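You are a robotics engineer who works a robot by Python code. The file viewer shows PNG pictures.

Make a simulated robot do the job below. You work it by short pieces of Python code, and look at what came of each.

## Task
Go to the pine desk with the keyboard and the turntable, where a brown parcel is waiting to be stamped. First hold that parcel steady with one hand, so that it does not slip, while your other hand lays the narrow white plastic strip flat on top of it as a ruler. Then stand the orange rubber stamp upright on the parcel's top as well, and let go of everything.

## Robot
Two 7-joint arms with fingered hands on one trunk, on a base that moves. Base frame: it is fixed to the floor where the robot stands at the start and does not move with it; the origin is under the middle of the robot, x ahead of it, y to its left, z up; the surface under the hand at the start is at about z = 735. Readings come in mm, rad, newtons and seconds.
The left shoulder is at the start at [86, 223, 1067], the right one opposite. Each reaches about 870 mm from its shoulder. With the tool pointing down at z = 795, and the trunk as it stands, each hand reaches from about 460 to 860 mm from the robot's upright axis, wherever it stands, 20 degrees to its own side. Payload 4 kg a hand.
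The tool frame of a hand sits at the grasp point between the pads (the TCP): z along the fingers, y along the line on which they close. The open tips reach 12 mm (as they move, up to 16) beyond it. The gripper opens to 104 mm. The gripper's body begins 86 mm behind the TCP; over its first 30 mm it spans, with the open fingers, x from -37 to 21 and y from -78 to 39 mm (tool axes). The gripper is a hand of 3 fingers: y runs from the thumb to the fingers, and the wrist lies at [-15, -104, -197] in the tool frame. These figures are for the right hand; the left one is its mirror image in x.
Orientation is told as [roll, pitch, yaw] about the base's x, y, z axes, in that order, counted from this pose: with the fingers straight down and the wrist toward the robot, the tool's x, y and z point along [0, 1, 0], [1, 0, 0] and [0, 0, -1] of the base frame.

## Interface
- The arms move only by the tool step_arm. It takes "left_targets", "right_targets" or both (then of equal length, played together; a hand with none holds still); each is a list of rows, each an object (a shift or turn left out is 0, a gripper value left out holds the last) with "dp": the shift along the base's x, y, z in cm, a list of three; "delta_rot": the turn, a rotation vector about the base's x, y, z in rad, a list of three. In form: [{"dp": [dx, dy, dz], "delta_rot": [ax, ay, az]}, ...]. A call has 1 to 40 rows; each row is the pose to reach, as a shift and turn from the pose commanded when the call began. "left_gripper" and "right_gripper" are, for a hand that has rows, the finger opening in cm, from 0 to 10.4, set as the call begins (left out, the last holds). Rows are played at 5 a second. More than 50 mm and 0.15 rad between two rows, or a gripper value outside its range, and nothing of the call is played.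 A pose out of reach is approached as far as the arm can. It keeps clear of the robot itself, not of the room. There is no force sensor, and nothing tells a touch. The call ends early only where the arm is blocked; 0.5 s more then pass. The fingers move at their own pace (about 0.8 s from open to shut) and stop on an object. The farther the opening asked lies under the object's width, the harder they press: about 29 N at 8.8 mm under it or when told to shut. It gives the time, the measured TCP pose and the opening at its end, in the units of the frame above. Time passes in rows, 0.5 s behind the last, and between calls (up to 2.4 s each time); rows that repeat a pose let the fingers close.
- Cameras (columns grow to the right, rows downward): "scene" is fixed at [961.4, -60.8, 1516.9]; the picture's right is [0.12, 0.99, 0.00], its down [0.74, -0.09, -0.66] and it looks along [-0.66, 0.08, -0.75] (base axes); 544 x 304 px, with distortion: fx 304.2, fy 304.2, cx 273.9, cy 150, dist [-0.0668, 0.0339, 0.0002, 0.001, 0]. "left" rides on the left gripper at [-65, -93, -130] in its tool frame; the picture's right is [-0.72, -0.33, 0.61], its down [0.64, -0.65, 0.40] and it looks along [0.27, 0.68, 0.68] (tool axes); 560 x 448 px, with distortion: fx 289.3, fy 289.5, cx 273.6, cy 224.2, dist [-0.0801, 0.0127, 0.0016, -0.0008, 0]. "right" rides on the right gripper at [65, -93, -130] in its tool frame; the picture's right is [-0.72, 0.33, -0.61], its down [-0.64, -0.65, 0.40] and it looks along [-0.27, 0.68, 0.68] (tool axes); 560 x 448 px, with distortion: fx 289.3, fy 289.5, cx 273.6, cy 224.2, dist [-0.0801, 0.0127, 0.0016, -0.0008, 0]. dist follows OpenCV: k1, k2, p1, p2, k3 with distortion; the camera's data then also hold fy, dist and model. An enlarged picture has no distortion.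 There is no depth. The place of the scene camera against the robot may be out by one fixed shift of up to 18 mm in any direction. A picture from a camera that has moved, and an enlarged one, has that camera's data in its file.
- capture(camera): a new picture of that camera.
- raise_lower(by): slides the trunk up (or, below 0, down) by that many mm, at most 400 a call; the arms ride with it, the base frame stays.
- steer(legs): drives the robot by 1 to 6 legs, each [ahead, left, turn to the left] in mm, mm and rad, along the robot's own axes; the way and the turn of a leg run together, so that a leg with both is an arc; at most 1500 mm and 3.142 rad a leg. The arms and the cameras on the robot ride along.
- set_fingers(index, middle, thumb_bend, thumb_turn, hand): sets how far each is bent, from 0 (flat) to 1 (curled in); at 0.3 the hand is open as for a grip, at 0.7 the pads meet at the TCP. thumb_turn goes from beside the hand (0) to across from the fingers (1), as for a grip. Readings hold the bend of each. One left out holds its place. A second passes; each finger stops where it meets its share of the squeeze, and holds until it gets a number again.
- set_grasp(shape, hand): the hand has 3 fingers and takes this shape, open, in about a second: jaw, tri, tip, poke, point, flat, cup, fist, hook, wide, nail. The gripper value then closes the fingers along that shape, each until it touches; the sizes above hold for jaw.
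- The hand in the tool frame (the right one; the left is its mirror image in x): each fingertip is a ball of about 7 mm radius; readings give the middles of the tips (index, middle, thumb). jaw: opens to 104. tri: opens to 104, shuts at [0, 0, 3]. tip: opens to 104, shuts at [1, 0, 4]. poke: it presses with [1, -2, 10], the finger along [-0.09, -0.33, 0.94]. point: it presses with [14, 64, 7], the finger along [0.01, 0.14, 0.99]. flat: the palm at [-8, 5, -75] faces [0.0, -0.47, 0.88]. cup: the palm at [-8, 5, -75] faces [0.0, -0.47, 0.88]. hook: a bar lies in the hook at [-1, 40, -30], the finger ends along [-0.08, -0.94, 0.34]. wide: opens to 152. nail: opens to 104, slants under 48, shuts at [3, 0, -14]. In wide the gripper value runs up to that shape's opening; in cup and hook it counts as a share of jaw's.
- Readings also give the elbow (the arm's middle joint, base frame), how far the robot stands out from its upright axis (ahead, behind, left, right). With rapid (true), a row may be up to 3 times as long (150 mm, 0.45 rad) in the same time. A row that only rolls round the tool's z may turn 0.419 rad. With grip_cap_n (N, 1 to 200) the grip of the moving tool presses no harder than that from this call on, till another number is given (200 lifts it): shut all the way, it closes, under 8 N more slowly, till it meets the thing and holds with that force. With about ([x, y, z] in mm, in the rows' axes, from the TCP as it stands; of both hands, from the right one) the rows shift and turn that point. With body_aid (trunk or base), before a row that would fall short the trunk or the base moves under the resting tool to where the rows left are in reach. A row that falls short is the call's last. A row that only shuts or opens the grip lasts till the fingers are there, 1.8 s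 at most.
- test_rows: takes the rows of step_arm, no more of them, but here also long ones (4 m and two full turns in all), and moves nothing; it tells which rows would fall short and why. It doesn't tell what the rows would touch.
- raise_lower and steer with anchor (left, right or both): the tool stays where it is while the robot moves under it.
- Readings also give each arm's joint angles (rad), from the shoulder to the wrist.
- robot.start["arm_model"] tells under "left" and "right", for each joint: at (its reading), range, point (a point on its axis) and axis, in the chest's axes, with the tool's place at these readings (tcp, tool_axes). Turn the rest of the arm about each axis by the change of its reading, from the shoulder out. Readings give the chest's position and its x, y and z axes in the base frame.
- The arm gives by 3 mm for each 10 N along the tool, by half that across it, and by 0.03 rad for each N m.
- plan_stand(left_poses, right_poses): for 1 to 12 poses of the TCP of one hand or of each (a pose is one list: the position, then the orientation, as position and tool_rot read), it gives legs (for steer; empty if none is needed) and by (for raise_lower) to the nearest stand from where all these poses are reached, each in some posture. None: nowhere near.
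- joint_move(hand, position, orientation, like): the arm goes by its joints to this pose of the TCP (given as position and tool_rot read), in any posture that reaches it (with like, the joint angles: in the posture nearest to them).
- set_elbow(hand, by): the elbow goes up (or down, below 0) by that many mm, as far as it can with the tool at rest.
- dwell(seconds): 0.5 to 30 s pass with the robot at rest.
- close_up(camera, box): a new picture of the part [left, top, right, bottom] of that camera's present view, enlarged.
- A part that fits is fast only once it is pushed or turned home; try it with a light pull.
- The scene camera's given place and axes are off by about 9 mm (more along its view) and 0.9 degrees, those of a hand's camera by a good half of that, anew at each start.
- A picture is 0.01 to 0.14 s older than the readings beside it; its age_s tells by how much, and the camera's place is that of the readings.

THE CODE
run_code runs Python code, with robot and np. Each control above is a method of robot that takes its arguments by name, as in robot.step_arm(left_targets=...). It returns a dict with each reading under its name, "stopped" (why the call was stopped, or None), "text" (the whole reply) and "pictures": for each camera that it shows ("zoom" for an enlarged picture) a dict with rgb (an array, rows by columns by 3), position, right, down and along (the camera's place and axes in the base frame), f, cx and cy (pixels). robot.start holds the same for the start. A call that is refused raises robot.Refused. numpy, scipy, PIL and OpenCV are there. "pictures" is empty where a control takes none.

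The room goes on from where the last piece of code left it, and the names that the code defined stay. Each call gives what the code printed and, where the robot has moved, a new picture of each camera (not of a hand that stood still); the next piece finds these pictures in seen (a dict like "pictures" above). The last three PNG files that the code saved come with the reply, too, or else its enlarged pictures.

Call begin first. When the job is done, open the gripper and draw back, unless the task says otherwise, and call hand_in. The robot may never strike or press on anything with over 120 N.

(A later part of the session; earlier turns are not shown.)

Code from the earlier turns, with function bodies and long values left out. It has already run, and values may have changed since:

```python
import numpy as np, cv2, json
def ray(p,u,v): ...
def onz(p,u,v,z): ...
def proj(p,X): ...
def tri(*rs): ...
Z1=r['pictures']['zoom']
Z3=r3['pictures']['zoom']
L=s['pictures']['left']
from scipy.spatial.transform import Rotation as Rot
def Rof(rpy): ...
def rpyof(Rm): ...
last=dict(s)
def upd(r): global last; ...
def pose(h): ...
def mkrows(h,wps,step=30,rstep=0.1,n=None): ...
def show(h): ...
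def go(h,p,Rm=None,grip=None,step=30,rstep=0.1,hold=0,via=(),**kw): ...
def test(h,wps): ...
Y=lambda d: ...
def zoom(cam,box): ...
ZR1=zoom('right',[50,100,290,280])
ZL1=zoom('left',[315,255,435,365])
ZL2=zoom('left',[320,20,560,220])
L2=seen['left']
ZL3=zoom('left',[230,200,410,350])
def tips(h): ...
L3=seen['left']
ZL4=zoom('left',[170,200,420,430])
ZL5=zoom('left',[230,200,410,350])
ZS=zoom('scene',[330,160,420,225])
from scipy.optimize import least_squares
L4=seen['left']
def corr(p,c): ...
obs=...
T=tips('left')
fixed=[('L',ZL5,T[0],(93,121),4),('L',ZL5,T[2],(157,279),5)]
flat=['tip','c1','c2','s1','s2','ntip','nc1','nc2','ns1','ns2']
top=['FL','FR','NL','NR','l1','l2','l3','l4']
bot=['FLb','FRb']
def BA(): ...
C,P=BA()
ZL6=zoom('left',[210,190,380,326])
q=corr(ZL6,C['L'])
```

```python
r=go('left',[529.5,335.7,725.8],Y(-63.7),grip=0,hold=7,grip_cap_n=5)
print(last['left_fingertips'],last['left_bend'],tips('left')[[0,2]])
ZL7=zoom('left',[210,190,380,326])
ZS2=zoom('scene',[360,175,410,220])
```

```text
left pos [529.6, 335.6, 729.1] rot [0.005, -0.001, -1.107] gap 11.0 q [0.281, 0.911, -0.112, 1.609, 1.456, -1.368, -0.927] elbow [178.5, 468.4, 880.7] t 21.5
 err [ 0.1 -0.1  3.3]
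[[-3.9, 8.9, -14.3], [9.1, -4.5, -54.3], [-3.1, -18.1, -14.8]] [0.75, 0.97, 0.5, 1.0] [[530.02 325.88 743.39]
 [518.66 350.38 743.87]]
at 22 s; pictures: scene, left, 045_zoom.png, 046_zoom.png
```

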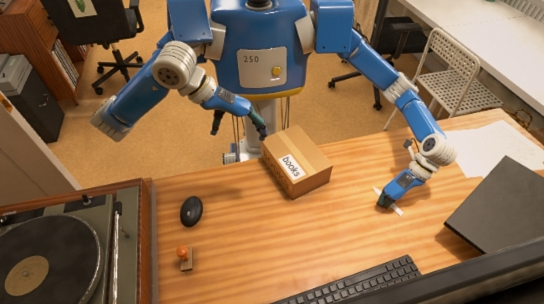

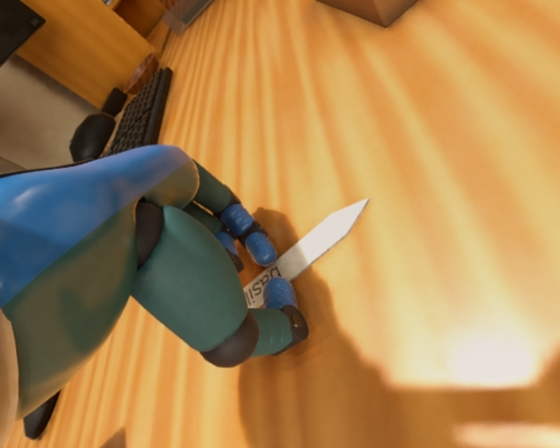

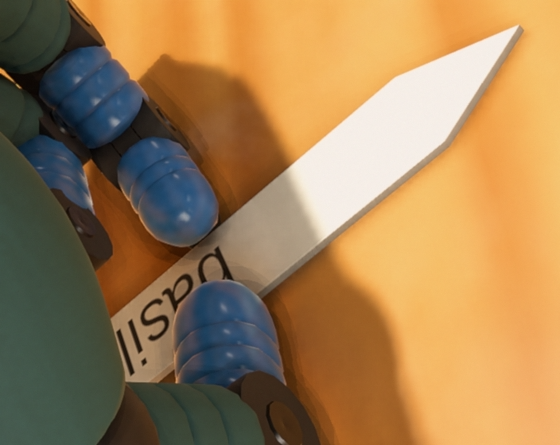

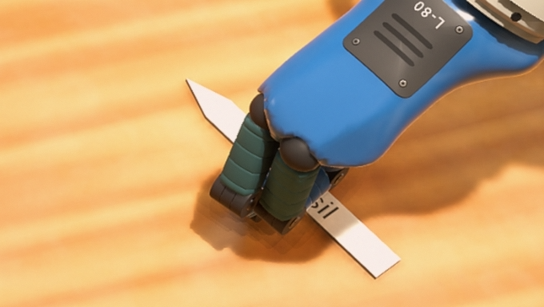

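```python
r=go('left',[529.5,335.7,729],Y(-63.7),step=1.5,hold=1)
print(last['left_fingertips'],last['left_bend'])
r=go('left',[529.5,335.7,753],Y(-63.7),step=8,hold=1)
print(last['left_fingertips'],last['left_bend'],tips('left')[[0,2]])
ZL7=zoom('left',[210,190,380,326])
ZS2=zoom('scene',[360,170,420,220])
```

```text
left pos [529.8, 335.3, 728.3] rot [0.005, -0.001, -1.107] gap 10.3 q [0.283, 0.911, -0.113, 1.611, 1.454, -1.37, -0.922] elbow [178.5, 468.4, 880.7] t 22.6
 err [ 0.3 -0.4 -0.7]
[[-3.6, 8.6, -13.0], [9.5, -3.7, -57.4], [-3.3, -17.6, -14.9]] [0.74, 0.99, 0.5, 1.0]
left pos [529.0, 335.7, 753.7] rot [0.005, 0.001, -1.107] gap 10.3 q [0.3, 0.939, -0.093, 1.639, 1.477, -1.401, -0.885] elbow [179.8, 476.3, 889.5] t 23.6
 err [-0.5  0.   0.7]
[[-3.6, 8.6, -13.0], [9.5, -3.7, -57.4], [-3.3, -17.6, -14.9]] [0.74, 0.99, 0.5, 1.0] [[529.58 326.36 766.67]
 [518.12 349.92 768.6 ]]
at 24 s; pictures: scene, left, 050_zoom.png, 051_zoom.png
```

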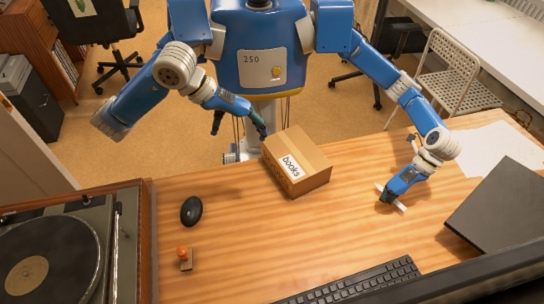

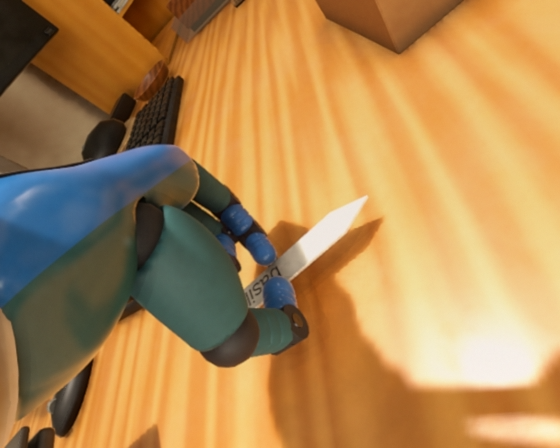

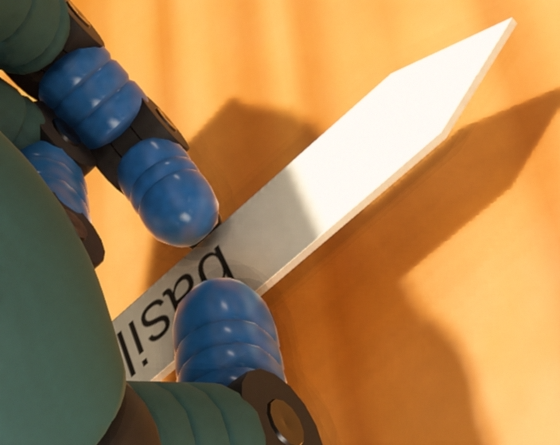

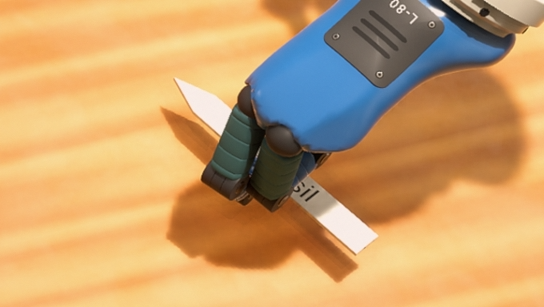

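```python
pc=np.mean([P[k] for k in('FL','FR','NL','NR')],0);U=(P['FL']+P['FR']-P['NL']-P['NR']);U[2]=0;U/=np.linalg.norm(U);V=np.array([-U[1],U[0],0]);ang=np.degrees(np.arctan2(U[1],U[0]))
print(pc,U,ang)
PP=lambda u,v,z:np.r_[(pc+u*U+v*V)[:2],z]
r=go('left',[529.5,335.7,870],Y(-63.7),step=10)
print(last['left_fingertips'])
test('left',[(PP(22,28,870),Y(ang-90)),(PP(22,28,815),Y(ang-90))])
test('right',[(PP(-35,-42,900),Y(ang+90)),(PP(-35,-42,825),Y(ang+90))])
r=go('right',PP(-35,-42,870),Y(ang+90),grip=1.5,via=[(PP(-35,-42,930),Y(ang+90))],step=20,hold=2)
print(last['right_fingertips'],tips('right'))
```

```text
[367.1   72.87 821.61] [0.93 0.38 0.  ] 22.272209612072956
left pos [530.1, 336.2, 871.9] rot [0.005, -0.001, -1.107] gap 10.9 q [0.445, 1.04, -0.01, 1.712, 1.588, -1.573, -0.712] elbow [207.5, 489.3, 935.9] t 26.4
 err [0.6 0.5 1.9]
[[-2.9, 9.2, -13.7], [8.4, -3.2, -56.8], [-1.9, -18.1, -13.9]]
left every row is in reach
left fingertips at the last pose, as now bent (base frame): [[378.0, 97.0, 829.0], [385.0, 113.0, 872.0], [369.0, 123.0, 829.0]]
right every row is in reach
right fingertips at the last pose, as now bent (base frame): [[323.0, 72.0, 823.0], [338.0, 80.0, 822.0], [373.0, -34.0, 824.0]]
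right pos [350.6, 20.7, 870.3] rot [0.0, 0.003, 1.968] gap 14.8 q [0.864, 0.572, -0.681, 2.175, 1.553, -1.545, -0.438] elbow [338.5, -342.1, 906.2] t 29.1
 err [-0.03 -0.04  0.3 ]
[[6.0, 14.4, 3.7], [-10.7, 14.7, 4.1], [0.0, -15.2, 2.3]] [[339.5   31.65 866.56]
 [354.79  38.38 866.16]
 [356.48   6.68 868.05]]
at 29 s; pictures: scene, right, left
```

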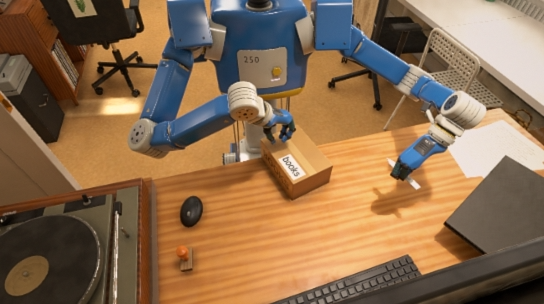

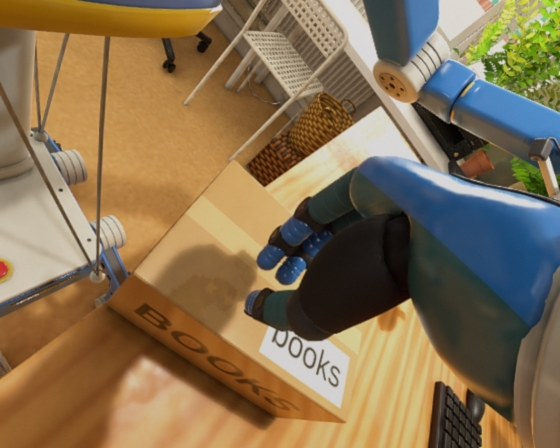

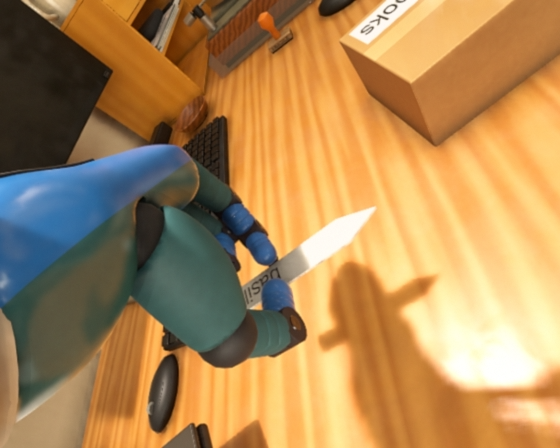

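```python
r=go('right',PP(-35,-42,838),Y(ang+90),step=8)
for z in (834,832,830,828,826):
    r=go('right',PP(-35,-42,z),Y(ang+90),step=4)
    print(last['right_fingertips'],tips('right')[:,2])
    if last['right_position'][2]-z>2.5: break
ZR2=zoom('right',[100,150,380,430])
ZS3=zoom('scene',[240,100,350,205])
ZL8=zoom('left',[210,190,380,326])
```

```text
right pos [350.4, 22.6, 838.9] rot [-0.001, -0.001, 1.965] gap 14.8 q [0.805, 0.579, -0.728, 2.166, 1.492, -1.506, -0.494] elbow [324.1, -348.4, 892.2] t 30.3
 err [-0.23  1.86  0.9 ]
right pos [351.4, 21.7, 836.3] rot [-0.002, -0.001, 1.965] gap 14.9 q [0.801, 0.579, -0.731, 2.166, 1.489, -1.503, -0.496] elbow [323.4, -348.8, 894.5] t 30.7
 err [0.77 0.96 2.3 ]
[[6.0, 14.4, 3.7], [-10.7, 14.7, 4.1], [0.0, -15.2, 2.3]] [832.6  832.24 833.98]
right pos [351.6, 21.5, 836.2] rot [-0.003, -0.001, 1.966] gap 16.2 q [0.801, 0.579, -0.731, 2.162, 1.489, -1.503, -0.499] elbow [323.4, -348.8, 894.5] t 31.2
 err [0.97 0.76 4.2 ]
[[6.0, 14.4, 3.7], [-10.7, 14.7, 4.1], [0.0, -15.2, 2.3]] [832.5  832.15 833.88]
at 31 s; pictures: scene, right, 061_zoom.png, 062_zoom.png, 063_zoom.png
```

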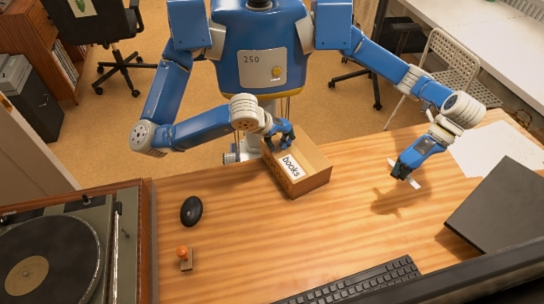

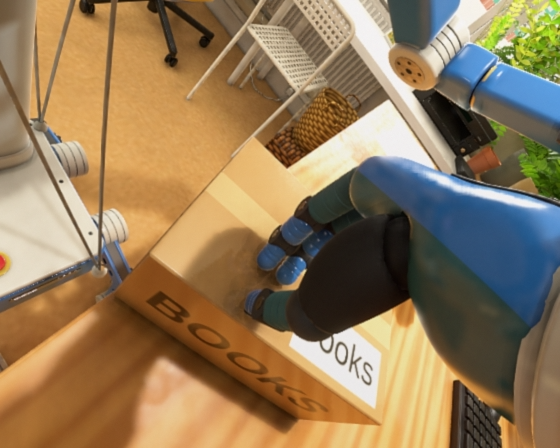

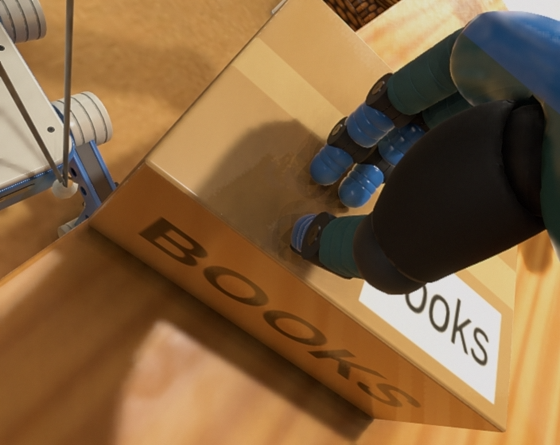

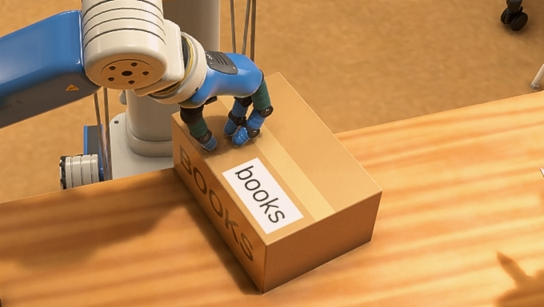

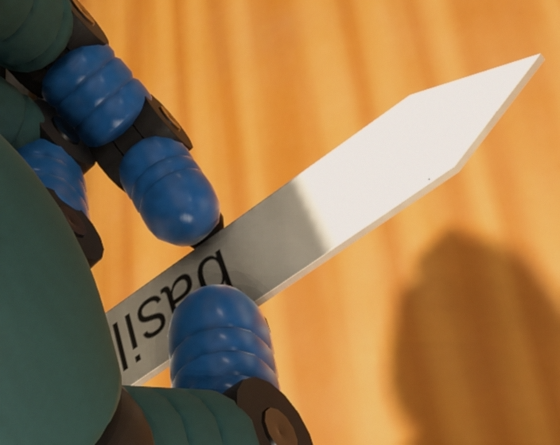

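```python
r=go('left',PP(30,55,862),Y(ang-90),step=12,rstep=0.05,hold=1)
show('right');print(last['left_fingertips'])
ZS3=zoom('scene',[240,90,370,205])
ZL9=zoom('left',[170,100,470,340])
```

```text
left pos [376.4, 135.8, 861.9] rot [0.002, 0.005, -1.186] gap 11.0 q [0.384, 0.929, -0.209, 2.456, 1.377, -1.504, -0.058] elbow [202.8, 467.7, 893.7] t 37.0
 err [ 2.38  0.66 -0.1 ]
right pos [350.9, 20.6, 837.2] rot [-0.003, 0.0, 1.964] gap 13.6 q [0.805, 0.578, -0.731, 2.162, 1.491, -1.504, -0.497] elbow [328.4, -344.4, 894.8] t 37.0
[[-3.5, 9.7, -14.3], [8.4, -3.2, -56.8], [-2.9, -18.9, -15.2]]
at 37 s; pictures: scene, left, 066_zoom.png, 067_zoom.png
```

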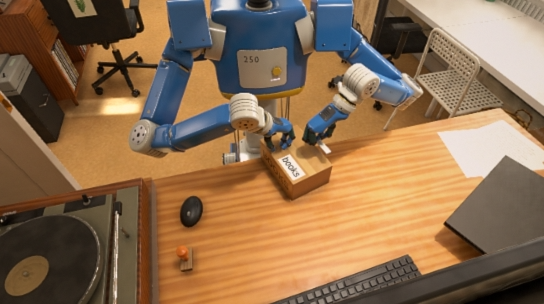

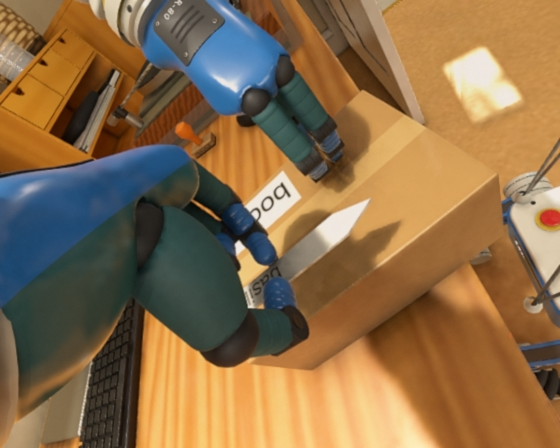

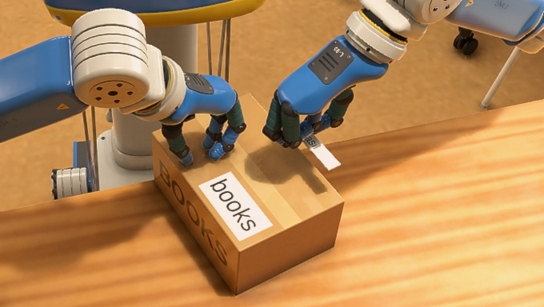

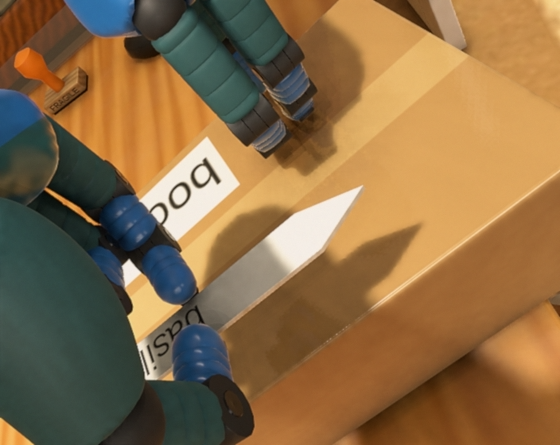

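```python
r=go('left',PP(20,33,850),Y(ang-90),step=8)
r=go('left',PP(20,33,827),Y(ang-90),step=5,hold=1)
for z in (823,821,819.5,818,816.5):
    r=go('left',PP(20,33,z),Y(ang-90),step=4,hold=1)
    print(last['left_fingertips'],tips('left')[[0,2],2])
    if last['left_position'][2]-z>1.5 and z<821: break
show('right')
ZS3=zoom('scene',[260,110,350,195])
ZL9=zoom('left',[190,160,420,340])
```

```text
left pos [373.9, 110.7, 848.8] rot [0.002, 0.005, -1.186] gap 10.9 q [0.424, 0.88, -0.312, 2.464, 1.285, -1.497, -0.002] elbow [217.7, 452.8, 886.1] t 38.7
 err [ 0.8  -0.29 -1.2 ]
left pos [374.0, 110.5, 827.4] rot [0.002, 0.005, -1.183] gap 10.9 q [0.367, 0.88, -0.344, 2.456, 1.229, -1.454, -0.045] elbow [201.6, 455.2, 876.6] t 40.1
 err [ 0.9  -0.49  0.4 ]
left pos [373.7, 112.3, 823.9] rot [0.0, 0.006, -1.184] gap 10.9 q [0.358, 0.88, -0.349, 2.45, 1.222, -1.447, -0.054] elbow [201.7, 455.8, 872.9] t 40.6
 err [0.6  1.31 0.9 ]
[[-3.5, 9.7, -14.3], [8.4, -3.2, -56.8], [-2.7, -17.6, -13.9]] [838.14 837.91]
left pos [373.9, 110.6, 821.6] rot [0.002, 0.006, -1.186] gap 10.9 q [0.353, 0.878, -0.354, 2.452, 1.215, -1.443, -0.056] elbow [197.5, 455.1, 872.6] t 41.5
 err [ 0.8  -0.39  0.6 ]
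[[-3.5, 9.7, -14.3], [8.4, -3.2, -56.8], [-2.7, -17.6, -13.9]] [835.83 835.6 ]
left pos [373.8, 111.8, 819.5] rot [0.002, 0.006, -1.186] gap 10.8 q [0.351, 0.88, -0.354, 2.45, 1.213, -1.44, -0.059] elbow [194.7, 457.8, 875.0] t 42.0
 err [0.7  0.81 0.  ]
[[-3.5, 9.7, -14.3], [8.4, -3.2, -56.8], [-2.7, -17.6, -13.9]] [833.73 833.5 ]
left pos [375.1, 111.3, 818.0] rot [0.002, 0.006, -1.186] gap 10.9 q [0.347, 0.878, -0.358, 2.447, 1.208, -1.436, -0.063] elbow [198.1, 456.6, 872.7] t 42.5
 err [2.   0.31 0.  ]
[[-3.5, 9.7, -14.3], [8.4, -3.2, -56.8], [-2.7, -17.6, -13.9]] [832.23 832.  ]
left pos [375.2, 111.1, 817.7] rot [0.002, 0.003, -1.182] gap 10.6 q [0.349, 0.876, -0.36, 2.447, 1.206, -1.436, -0.063] elbow [198.1, 456.6, 872.7] t 43.1
 err [2.1  0.11 1.2 ]
[[-3.5, 9.7, -14.3], [8.4, -3.2, -56.8], [-2.7, -17.6, -13.9]] [831.96 831.65]
right pos [349.3, 22.3, 837.5] rot [-0.003, -0.002, 1.965] gap 16.6 q [0.803, 0.578, -0.731, 2.162, 1.489, -1.503, -0.499] elbow [324.7, -347.8, 894.4] t 43.1
at 43 s; pictures: scene, right, left, 076_zoom.png, 077_zoom.png
```

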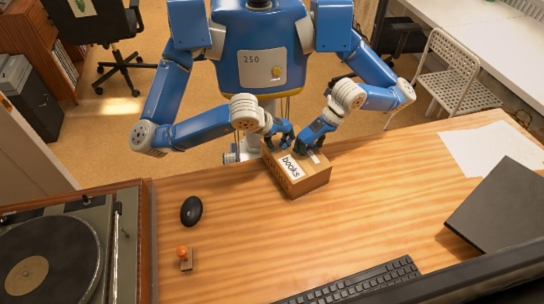

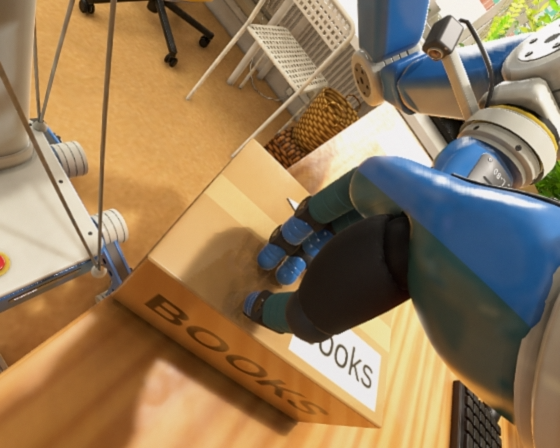

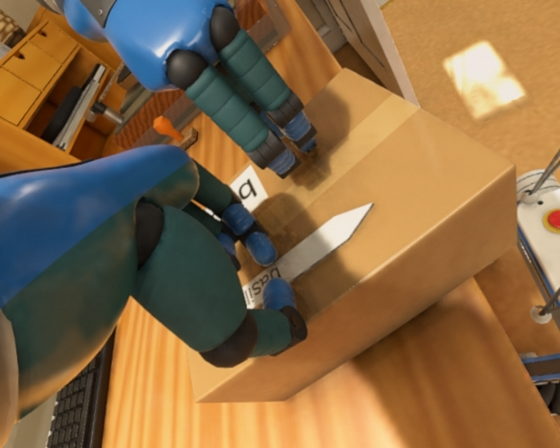

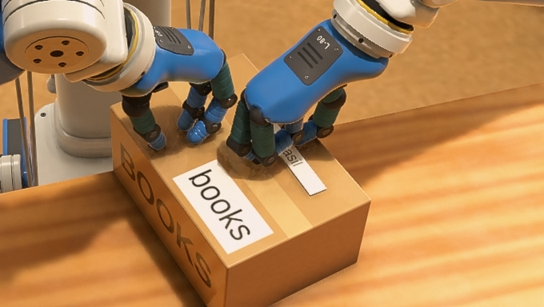

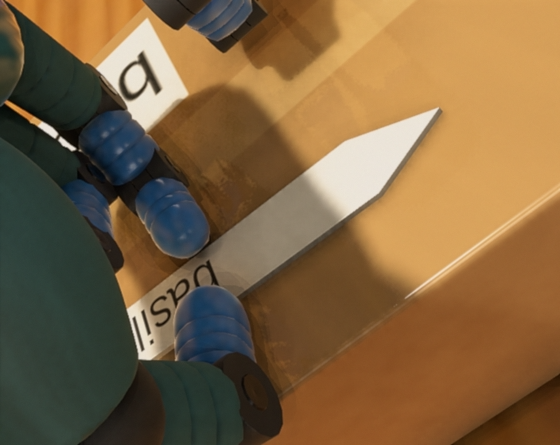

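```python
r=go('left',PP(20,33,818.3),Y(ang-90),step=4,hold=1)
r=go('left',PP(20,33,818.5),Y(ang-90),grip=2.6,hold=6)
print(last['left_fingertips'])
ZL9=zoom('left',[190,160,420,340])
r=go('left',PP(20,33,826),Y(ang-90),step=2.5)
r=go('left',PP(20,33,870),Y(ang-90),step=8,hold=2)
show('right')
ZS3=zoom('scene',[260,110,350,195])
ZL9=zoom('left',[190,160,420,340])
```

```text
left pos [374.6, 111.6, 817.9] rot [0.0, 0.005, -1.187] gap 10.6 q [0.347, 0.88, -0.358, 2.449, 1.21, -1.436, -0.063] elbow [194.6, 454.8, 874.1] t 43.5
 err [ 1.5   0.61 -0.4 ]
left pos [374.6, 111.6, 817.8] rot [0.0, 0.005, -1.187] gap 26.3 q [0.346, 0.88, -0.358, 2.449, 1.21, -1.436, -0.063] elbow [194.6, 454.8, 874.1] t 45.9
 err [ 1.5   0.61 -0.7 ]
[[-1.2, 20.2, -13.8], [8.1, -4.6, -46.8], [-1.3, -20.7, -15.6]]
left pos [373.9, 110.0, 825.3] rot [0.003, 0.005, -1.184] gap 26.3 q [0.36, 0.867, -0.34, 2.454, 1.22, -1.461, -0.052] elbow [199.7, 451.0, 873.8] t 46.8
 err [ 0.8  -0.99 -0.7 ]
left pos [373.8, 111.0, 869.6] rot [0.003, 0.005, -1.184] gap 26.3 q [0.473, 0.881, -0.281, 2.47, 1.337, -1.534, 0.033] elbow [228.8, 451.1, 892.4] t 49.0
 err [ 0.7   0.01 -0.4 ]
right pos [351.6, 21.4, 836.8] rot [-0.003, -0.003, 1.963] gap 15.0 q [0.803, 0.578, -0.731, 2.162, 1.489, -1.503, -0.497] elbow [325.2, -349.0, 892.0] t 49.0
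at 49 s; pictures: scene, left, 081_zoom.png, 084_zoom.png, 085_zoom.png
```

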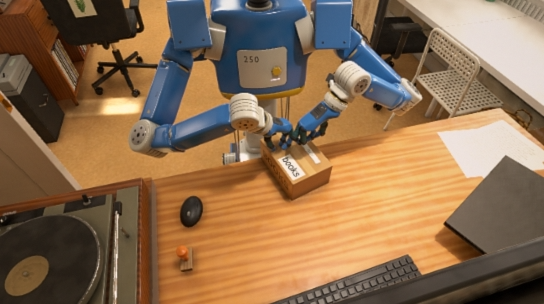

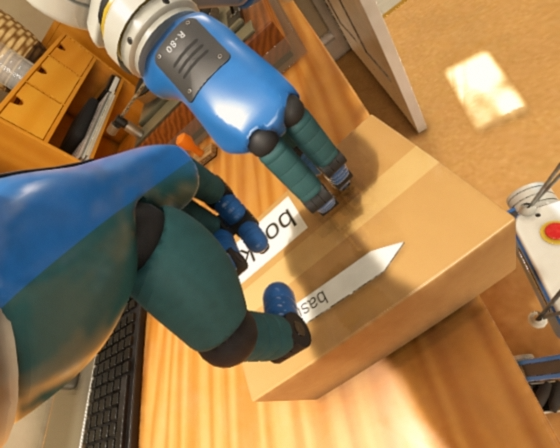

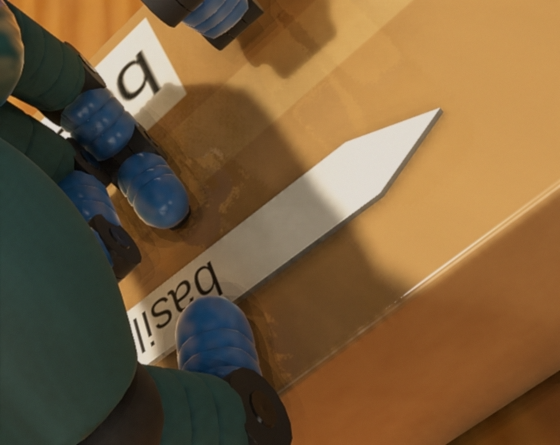

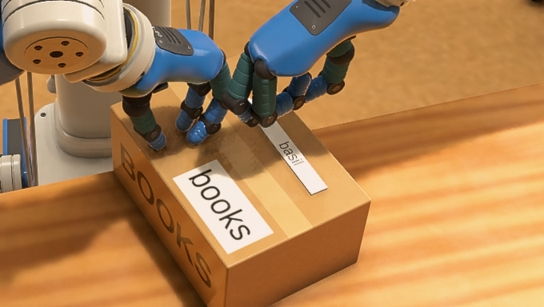

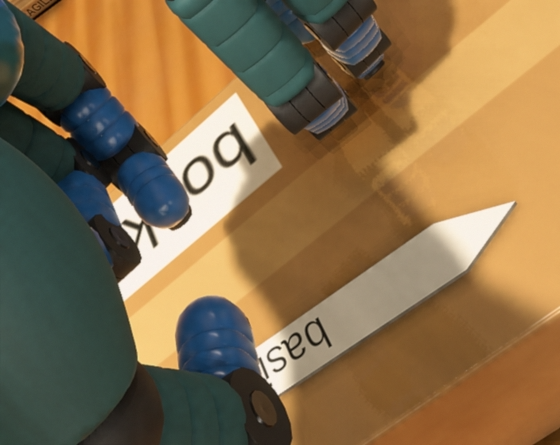

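```python
r=go('left',PP(70,170,930),Y(ang-90),via=[(PP(25,60,890),Y(ang-90))],step=20)
r=go('right',PP(-35,-42,845),Y(ang+90),step=3)
r=go('right',PP(-35,-42,930),Y(ang+90),step=15)
r=go('right',[600,-290,940],Y(45),grip=7,step=30,hold=1)
ZS3=zoom('scene',[250,110,350,205])
ZS4=zoom('scene',[160,230,215,285])
```

```text
left pos [369.0, 256.5, 929.1] rot [0.003, 0.005, -1.184] gap 26.3 q [0.197, 1.065, 0.311, 2.334, 1.765, -1.67, -0.314] elbow [148.7, 505.2, 920.3] t 51.9
 err [ 1.55 -0.22 -0.9 ]
right pos [350.6, 21.4, 846.8] rot [-0.003, -0.001, 1.967] gap 15.2 q [0.82, 0.579, -0.717, 2.168, 1.508, -1.515, -0.482] elbow [329.2, -346.1, 900.2] t 53.3
 err [-0.03  0.66  1.8 ]
right pos [351.1, 20.1, 931.8] rot [-0.001, 0.0, 1.967] gap 15.2 q [0.99, 0.557, -0.59, 2.159, 1.672, -1.609, -0.346] elbow [361.6, -328.3, 940.7] t 54.9
 err [ 0.47 -0.64  1.8 ]
right pos [599.8, -289.8, 941.7] rot [0.0, 0.002, 0.794] gap 69.2 q [0.775, 1.054, -0.23, 1.632, 1.461, -1.492, -0.293] elbow [272.2, -474.0, 983.6] t 58.9
 err [-0.2  0.2  1.7]
at 59 s; pictures: scene, right, left, 091_zoom.png, 092_zoom.png
```

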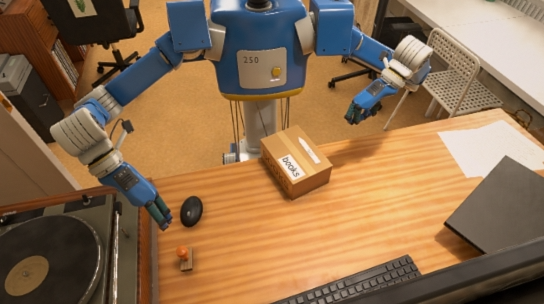

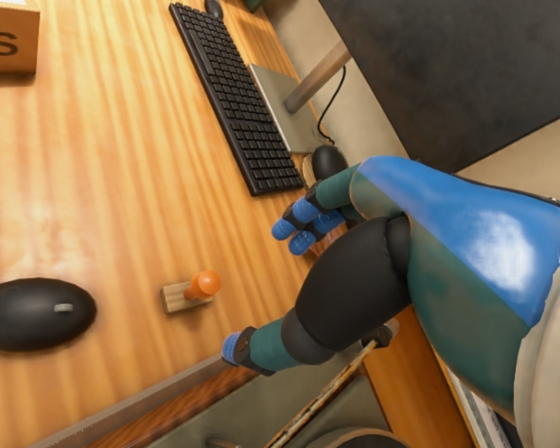

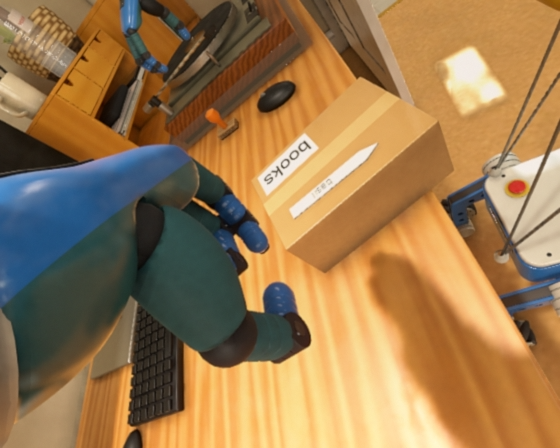

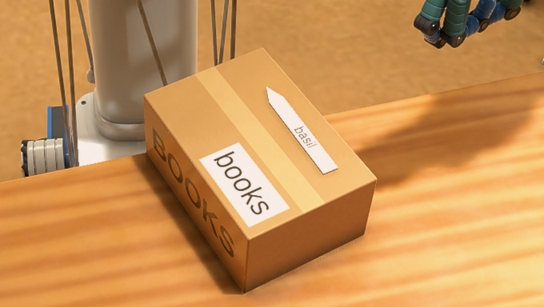

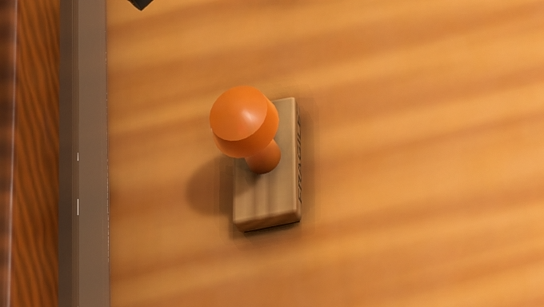

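```python
R2=seen['right'];L5=seen['left'];S2=seen['scene']
ZR3=zoom('right',[145,255,240,331])
ZL10=zoom('left',[150,0,330,150])
ZS5=zoom('scene',[0,160,250,304])
```

```text
at 59 s; pictures: 094_zoom.png, 095_zoom.png, 096_zoom.png
```

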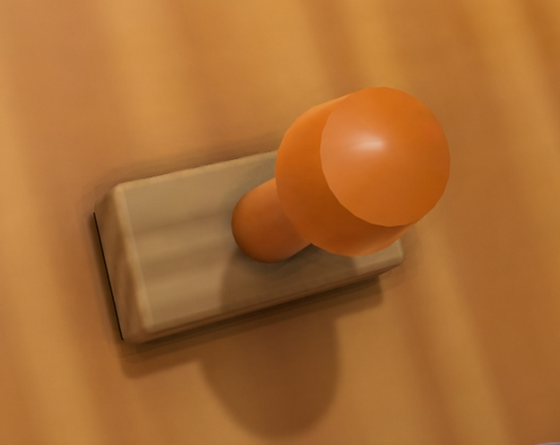

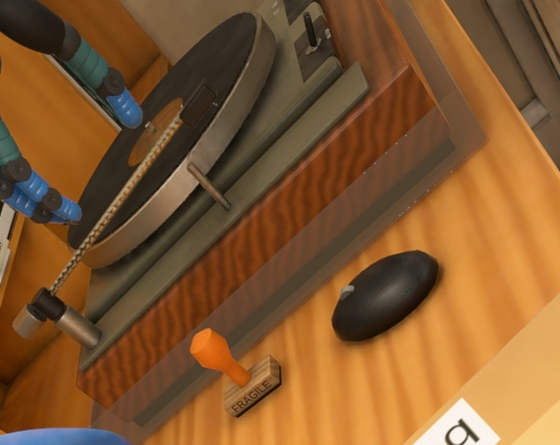

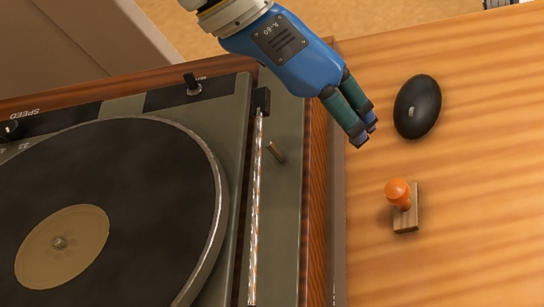

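```python
cR=lambda p:corr(p,C['R']);cL=lambda p:corr(p,C['L']);cS=lambda p:corr(p,C['S'])
print('knob top',tri(ray(cR(ZR3),386,157),ray(cS(ZS4),238,113),ray(cL(ZL10),201,339)))
print('knob mid',tri(ray(cR(ZR3),356,175),ray(cS(ZS4),245,124),ray(cL(ZL10),210,350)))
print('stem base',tri(ray(cR(ZR3),268,225),ray(cS(ZS4),263,157),ray(cL(ZL10),243,379)))
print('base top NL',tri(ray(cR(ZR3),116,184),ray(cS(ZS4),295,97),ray(cL(ZL10),279,364)))
print('base top FR',tri(ray(cR(ZR3),402,257),ray(cS(ZS4),234,221)))
for z in (752,755,758): print(z,[onz(cR(ZR3),*uv,z) for uv in [(116,184),(146,333),(402,257)]],[onz(cS(ZS4),*uv,z) for uv in [(295,97),(297,210),(234,221)]])
print('bottom',[onz(cR(ZR3),*uv,734) for uv in [(94,212),(121,339)]])
print('tt corner',tri(ray(cL(ZL10),408,62),ray(cS(ZS5),327,42)))
print('rim',tri(ray(cL(ZL10),471,108),ray(cS(ZS5),336,37)), onz(cL(ZL10),487,143,734),onz(cL(ZL10),200,400,734))
print('rest pin',tri(ray(cL(ZL10),192,167),ray(cS(ZS5),270,144)))
print('head',tri(ray(cL(ZL10),205,85),ray(cS(ZS5),260,95)))
print('mouse',tri(ray(cL(ZL10),347,291),ray(cS(ZS5),412,110),ray(cR(R2),64,307)))
Rm=Y(45);print([ (proj(cR(R2),t)) for t in tips('right')],last['right_fingertips'])
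```

```text
knob top (array([ 634.52, -261.11,  799.86]), [0.6, 0.5, 0.6])
knob mid (array([ 635.2 , -260.7 ,  787.81]), [1.5, 0.2, 1.4])
stem base (array([ 635.02, -260.97,  748.59]), [1.7, 0.2, 1.6])
base top NL (array([ 601.91, -249.97,  745.1 ]), [3.9, 3.2, 6.5])
base top FR (array([ 663.13, -272.84,  745.46]), [0.4, 0.4])
752 [array([ 603.03, -249.33,  752.  ]), array([ 604.29, -277.95,  752.  ]), array([ 659.36, -273.33,  752.  ])] [array([ 608.32, -246.6 ,  752.  ]), array([ 664.27, -242.43,  752.  ]), array([ 665.81, -271.44,  752.  ])]
755 [array([ 601.91, -249.94,  755.  ]), array([ 603.16, -278.29,  755.  ]), array([ 657.7 , -273.71,  755.  ])] [array([ 609.71, -245.89,  755.  ]), array([ 665.44, -241.74,  755.  ]), array([ 666.97, -270.63,  755.  ])]
758 [array([ 600.78, -250.55,  758.  ]), array([ 602.02, -278.62,  758.  ]), array([ 656.05, -274.09,  758.  ])] [array([ 611.1 , -245.19,  758.  ]), array([ 666.62, -241.05,  758.  ]), array([ 668.14, -269.83,  758.  ])]
bottom [array([ 604.65, -250.63,  734.  ]), array([ 606.16, -276.08,  734.  ])]
tt corner (array([ 404.67, -374.45,  811.43]), [7.2, 7.2])
rim (array([ 374.58, -374.8 ,  764.24]), [5.0, 5.0]) [ 379.84 -365.67  734.  ] [ 715.14 -305.92  734.  ]
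rest pin (array([ 592.53, -391.19,  862.66]), [0.3, 0.3])
head (array([ 543.08, -401.8 ,  894.02]), [1.5, 1.5])
mouse (array([ 507.73, -257.01,  760.54]), [0.9, 1.2, 0.6])
[array([286.6 , 224.48]), array([304.04, 238.82]), array([247.25, 341.54])] [[6.1, 41.9, 4.5], [-10.7, 42.4, 3.9], [-0.5, -43.0, 2.8]]
at 59 s; pictures: none, as the robot has not moved
```

```python
GY=25
def tcp_for(k,Rm,off=(-2,0,3.5)): return np.array(k,float)-Rm@np.array(off)
g=tcp_for((635,-261,784),Y(GY));print(g)
test('right',[(g+[0,0,60],Y(GY)),(g,Y(GY)),(g+[0,0,150],Y(GY)),(PP(15,-25,940),Y(55)),(PP(15,-25,875),Y(55))])
r=go('right',g+[0,0,50],Y(GY),grip=6,via=[(g+[0,0,130],Y(GY))],step=15,hold=2)
print(last['right_fingertips'])
ZR4=zoom('right',[180,200,340,370])
ZS4=zoom('scene',[140,215,220,285])
print(proj(cR(ZR4),(634.5,-261.1,799.9)),[proj(cR(ZR4),t) for t in tips('right')])
```

```text
[ 634.15 -259.19  787.5 ]
right every row is in reach
right fingertips at the last pose, as now bent (base frame): [[409.0, 94.0, 872.0], [423.0, 84.0, 872.0], [366.0, 20.0, 873.0]]
right pos [634.2, -259.4, 838.7] rot [-0.003, -0.002, 0.444] gap 58.3 q [0.679, 0.942, -0.386, 1.688, 1.08, -1.279, 0.106] elbow [271.1, -451.2, 938.6] t 61.4
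 err [ 0.05 -0.21  1.2 ]
[[5.6, 37.4, 3.4], [-10.6, 37.1, 4.1], [-1.0, -36.9, 2.8]]
[240.47 244.3 ] [array([348.79,  81.58]), array([388.7 , 120.87]), array([262.83, 348.55])]
at 61 s; pictures: scene, right, 099_zoom.png, 100_zoom.png
```

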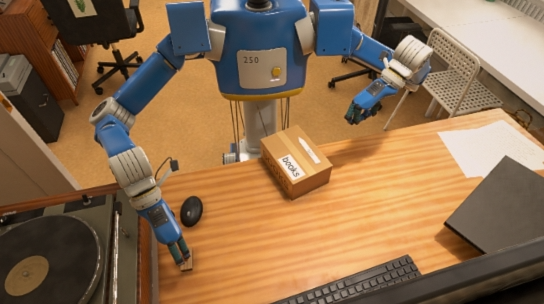

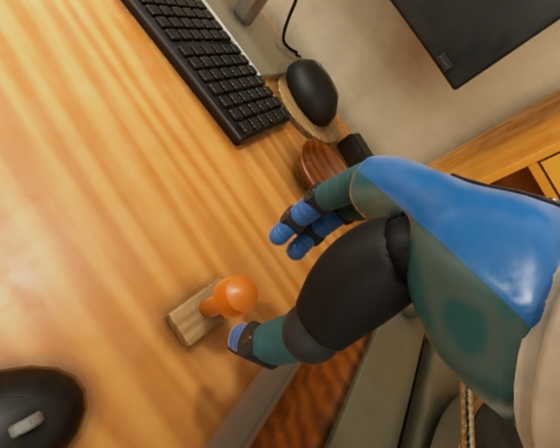

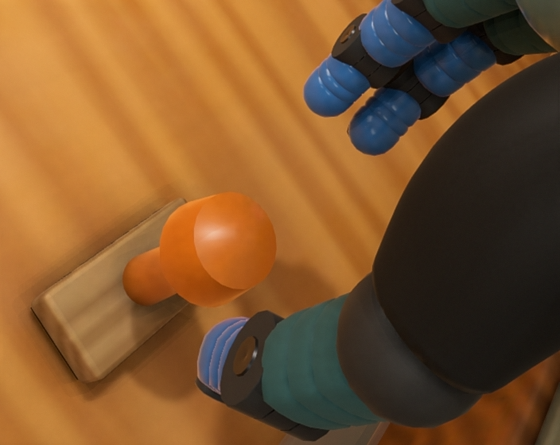

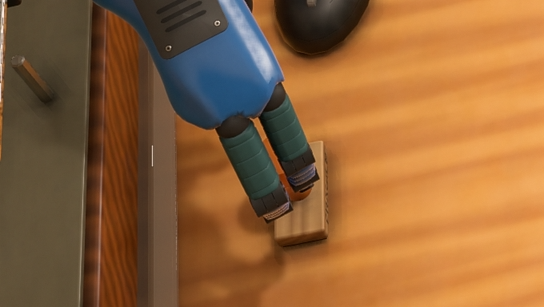

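```python
T=tips('right')
fixed+=[('R',ZR4,T[0],(331,91),4),('R',ZR4,T[1],(376,128),4)]
obs+=[('R',ZR3,'K',(386,157)),('R',ZR4,'K',(235,241)),('L',ZL10,'K',(201,339)),('S',ZS5,'K',(396,189)),
      ('R',ZR3,'b1',(94,212)),('R',ZR4,'b1',(32,307)),('R',ZR3,'b2',(121,339)),('R',ZR4,'b2',(78,381)),('L',ZL10,'b1',(281,385))]
C,P2=BA()
for k in C:print(k,np.degrees(C[k][:3]),C[k][3:])
for k in ('K','b1','b2','FL','FR','NR','NL'):print(k,P2[k])
print([proj(cR(ZR4),t) for t in T])
```

```text
cost 38.0912576149651 182 z [735.56 823.26] [0.96 0.89]
L [ 0.36  0.48 -0.21] [-2.55  3.28  1.76]
R [-0.03 -0.59 -0.27] [ 1.14  0.34 -3.44]
S [-0.41 -0.43  0.12] [  0.04  -3.82 -14.9 ]
K [ 635.94 -260.41  801.26]
b1 [ 608.43 -249.3   730.17]
b2 [ 609.67 -275.69  730.57]
FL [433.39 174.7  823.08]
FR [484.91  47.2  823.07]
NR [301.65 -27.87 823.31]
NL [249.68  99.38 823.24]
[array([337.71,  87.34]), array([377.65, 126.44]), array([246.75, 354.29])]
at 61 s; pictures: none, as the robot has not moved
```

```python
g=tcp_for((635.8,-260.5,784.5),Y(GY),off=(-2,0,3.5))
r=go('right',g,Y(GY),step=7,hold=2)
ZR5=zoom('right',[200,190,360,370])
ZL11=zoom('left',[180,70,270,150])
print(proj(cR(ZR5),P2['K']),tips('right'))
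```

```text
right pos [634.4, -258.2, 790.2] rot [-0.003, 0.0, 0.444] gap 58.3 q [0.616, 0.904, -0.419, 1.653, 1.028, -1.19, 0.079] elbow [259.6, -450.4, 919.2] t 63.5
 err [-0.55  0.49  2.2 ]
[296.94 206.52] [[ 665.77 -237.09  786.78]
 [ 672.46 -251.85  786.13]
 [ 601.51 -274.96  787.4 ]]
at 64 s; pictures: scene, right, 103_zoom.png, 104_zoom.png
```

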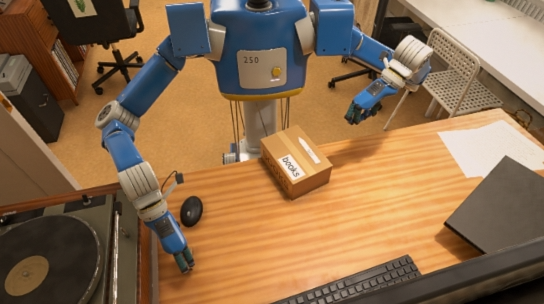

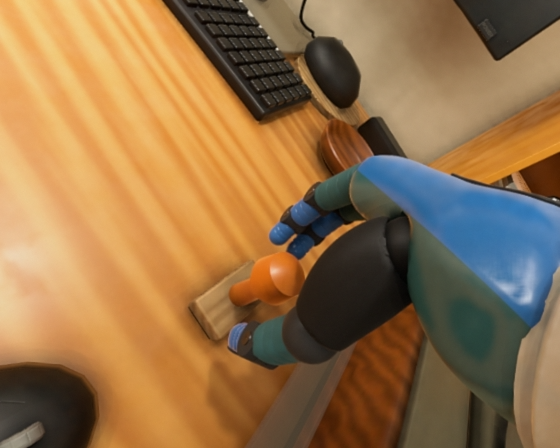

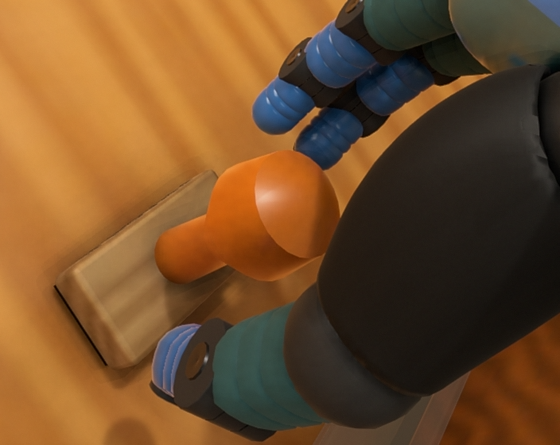

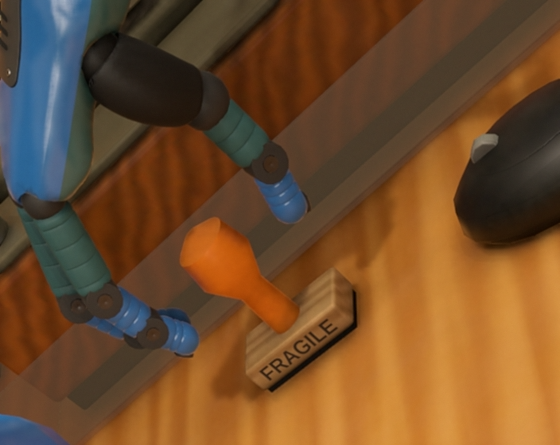

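```python
g2=g+[0.4,-0.4,-2]
r=go('right',g2,Y(GY),step=7,hold=1)
r=go('right',g2,Y(GY),grip=3.8,hold=3,grip_cap_n=7)
r=go('right',g2,Y(GY),grip=0,hold=8,grip_cap_n=7)
print(last['right_fingertips'],tips('right'))
ZR5=zoom('right',[200,190,360,370])
ZL11=zoom('left',[180,70,270,150])
```

```text
right pos [634.9, -259.0, 787.8] rot [-0.003, -0.002, 0.444] gap 58.3 q [0.613, 0.904, -0.419, 1.653, 1.026, -1.187, 0.077] elbow [261.6, -449.1, 917.2] t 64.1
 err [-0.45  0.09  1.8 ]
right pos [634.8, -258.5, 787.4] rot [-0.003, -0.002, 0.444] gap 38.4 q [0.613, 0.904, -0.419, 1.653, 1.026, -1.187, 0.077] elbow [261.6, -449.1, 917.2] t 65.7
 err [-0.55  0.59  1.4 ]
right pos [634.1, -257.9, 785.9] rot [-0.003, -0.002, 0.444] gap 6.6 q [0.611, 0.904, -0.419, 1.653, 1.026, -1.187, 0.077] elbow [257.3, -449.6, 918.0] t 69.0
 err [-1.25  1.19 -0.1 ]
[[6.4, 3.9, 3.1], [-11.2, 9.6, 3.6], [1.0, -14.1, 2.8]] [[ 634.88 -250.45  782.79]
 [ 647.59 -263.9   782.35]
 [ 620.95 -263.06  783.07]]
at 69 s; pictures: scene, right, 109_zoom.png, 110_zoom.png
```

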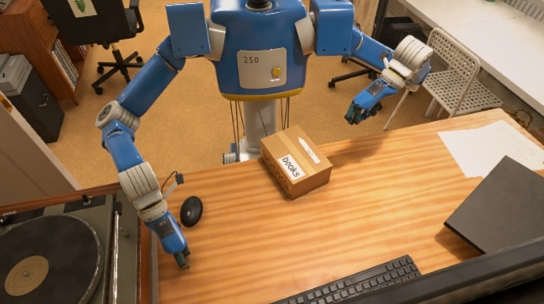

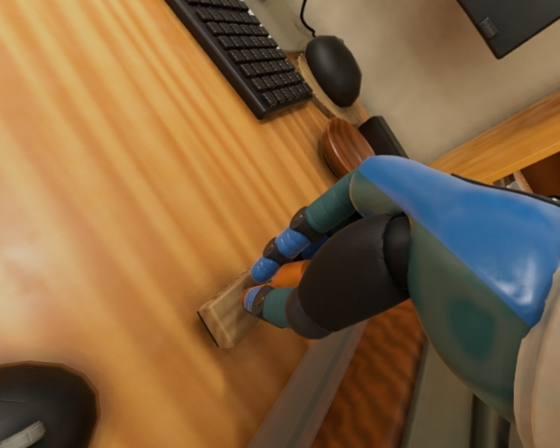

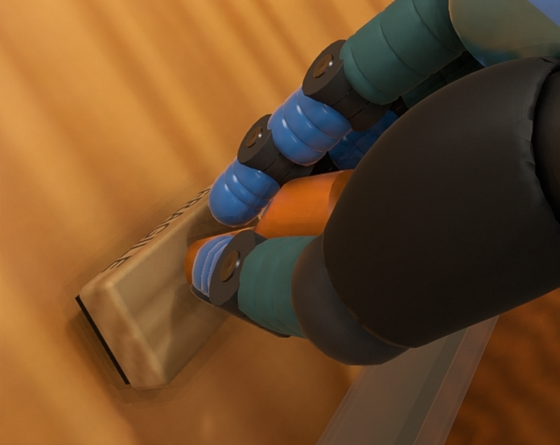

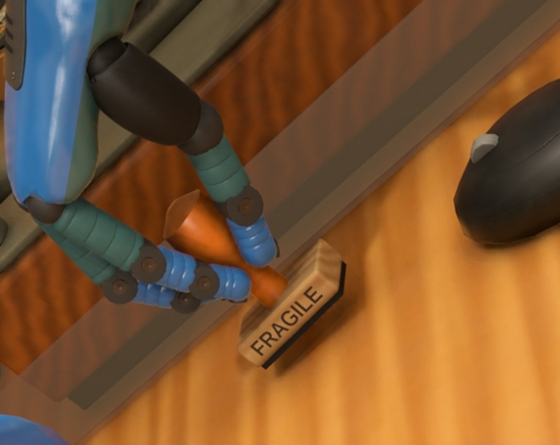

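```python
ZS6=zoom('scene',[155,235,210,290])
ZL12=zoom('left',[198,92,254,142])
ZR6=zoom('right',[190,265,290,355])
```

```text
at 69 s; pictures: 112_zoom.png, 113_zoom.png, 114_zoom.png
```

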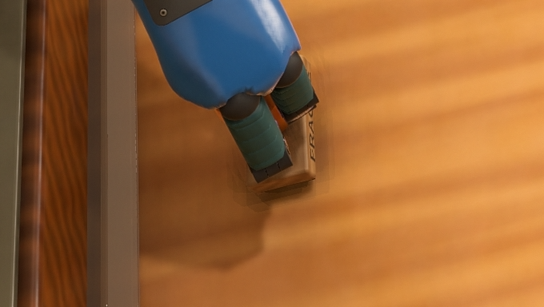

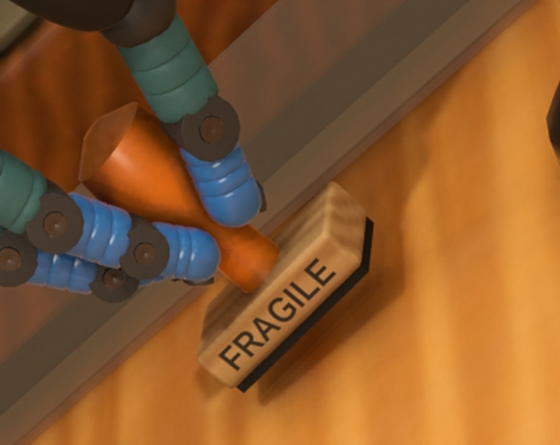

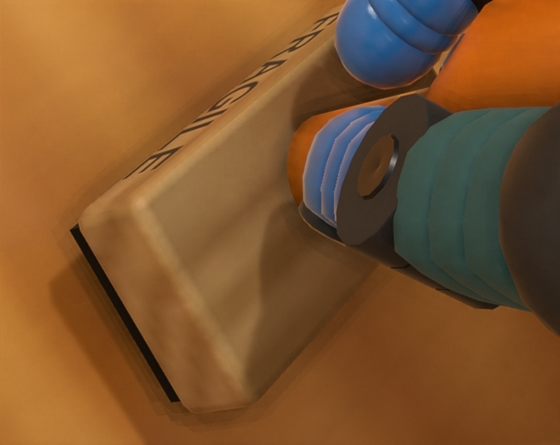

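```python
b1o=tri(ray(cL(ZL11),356,325),ray(cR(ZR4),32,307),ray(cR(ZR3),94,212));b2o=tri(ray(cL(ZL11),357,291),ray(cR(ZR4),78,381),ray(cR(ZR3),121,339))
print('before',b1o,b2o,onz(cL(ZL11),269,392,b1o[0][2]),onz(cL(ZL11),356,325,b1o[0][2]))
print('before knob',tri(ray(cL(ZL11),201,240),ray(cR(ZR4),235,241)))
b1=tri(ray(cL(ZL12),368,268),ray(cR(ZR6),70,231));b2=tri(ray(cL(ZL12),374,222),ray(cR(ZR6),173,402))
print('now',b1,b2,b2[0]-b1[0])
print('top corners',tri(ray(cL(ZL12),328,225),ray(cR(ZR6),138,203)),tri(ray(cL(ZL12),332,182),ray(cR(ZR6),256,398)),tri(ray(cL(ZL12),197,357),ray(cS(ZS6),311,174)))
print([ (proj(cL(ZL12),t)) for t in tips('right')])
```

```text
before (array([ 608.07, -249.35,  731.38]), [0.4, 0.5, 0.8]) (array([ 609.89, -275.67,  730.23]), [0.2, 0.2, 0.4]) [ 664.34 -245.2   731.38] [ 608.68 -249.69  731.38]
before knob (array([ 636.36, -260.21,  800.83]), [0.2, 0.2])
now (array([ 602.92, -252.66,  746.26]), [0.2, 0.2]) (array([ 605.66, -278.77,  742.3 ]), [0.2, 0.2]) [  2.73 -26.11  -3.96]
top corners (array([ 602.84, -253.23,  763.23]), [1.0, 1.0]) (array([ 607.35, -281.46,  757.93]), [0.4, 0.4]) (array([ 660.29, -248.9 ,  756.06]), [0.8, 0.8])
[array([189.  , 247.62]), array([162.06, 241.41]), array([227.01, 189.99])]
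at 69 s; pictures: none, as the robot has not moved
```

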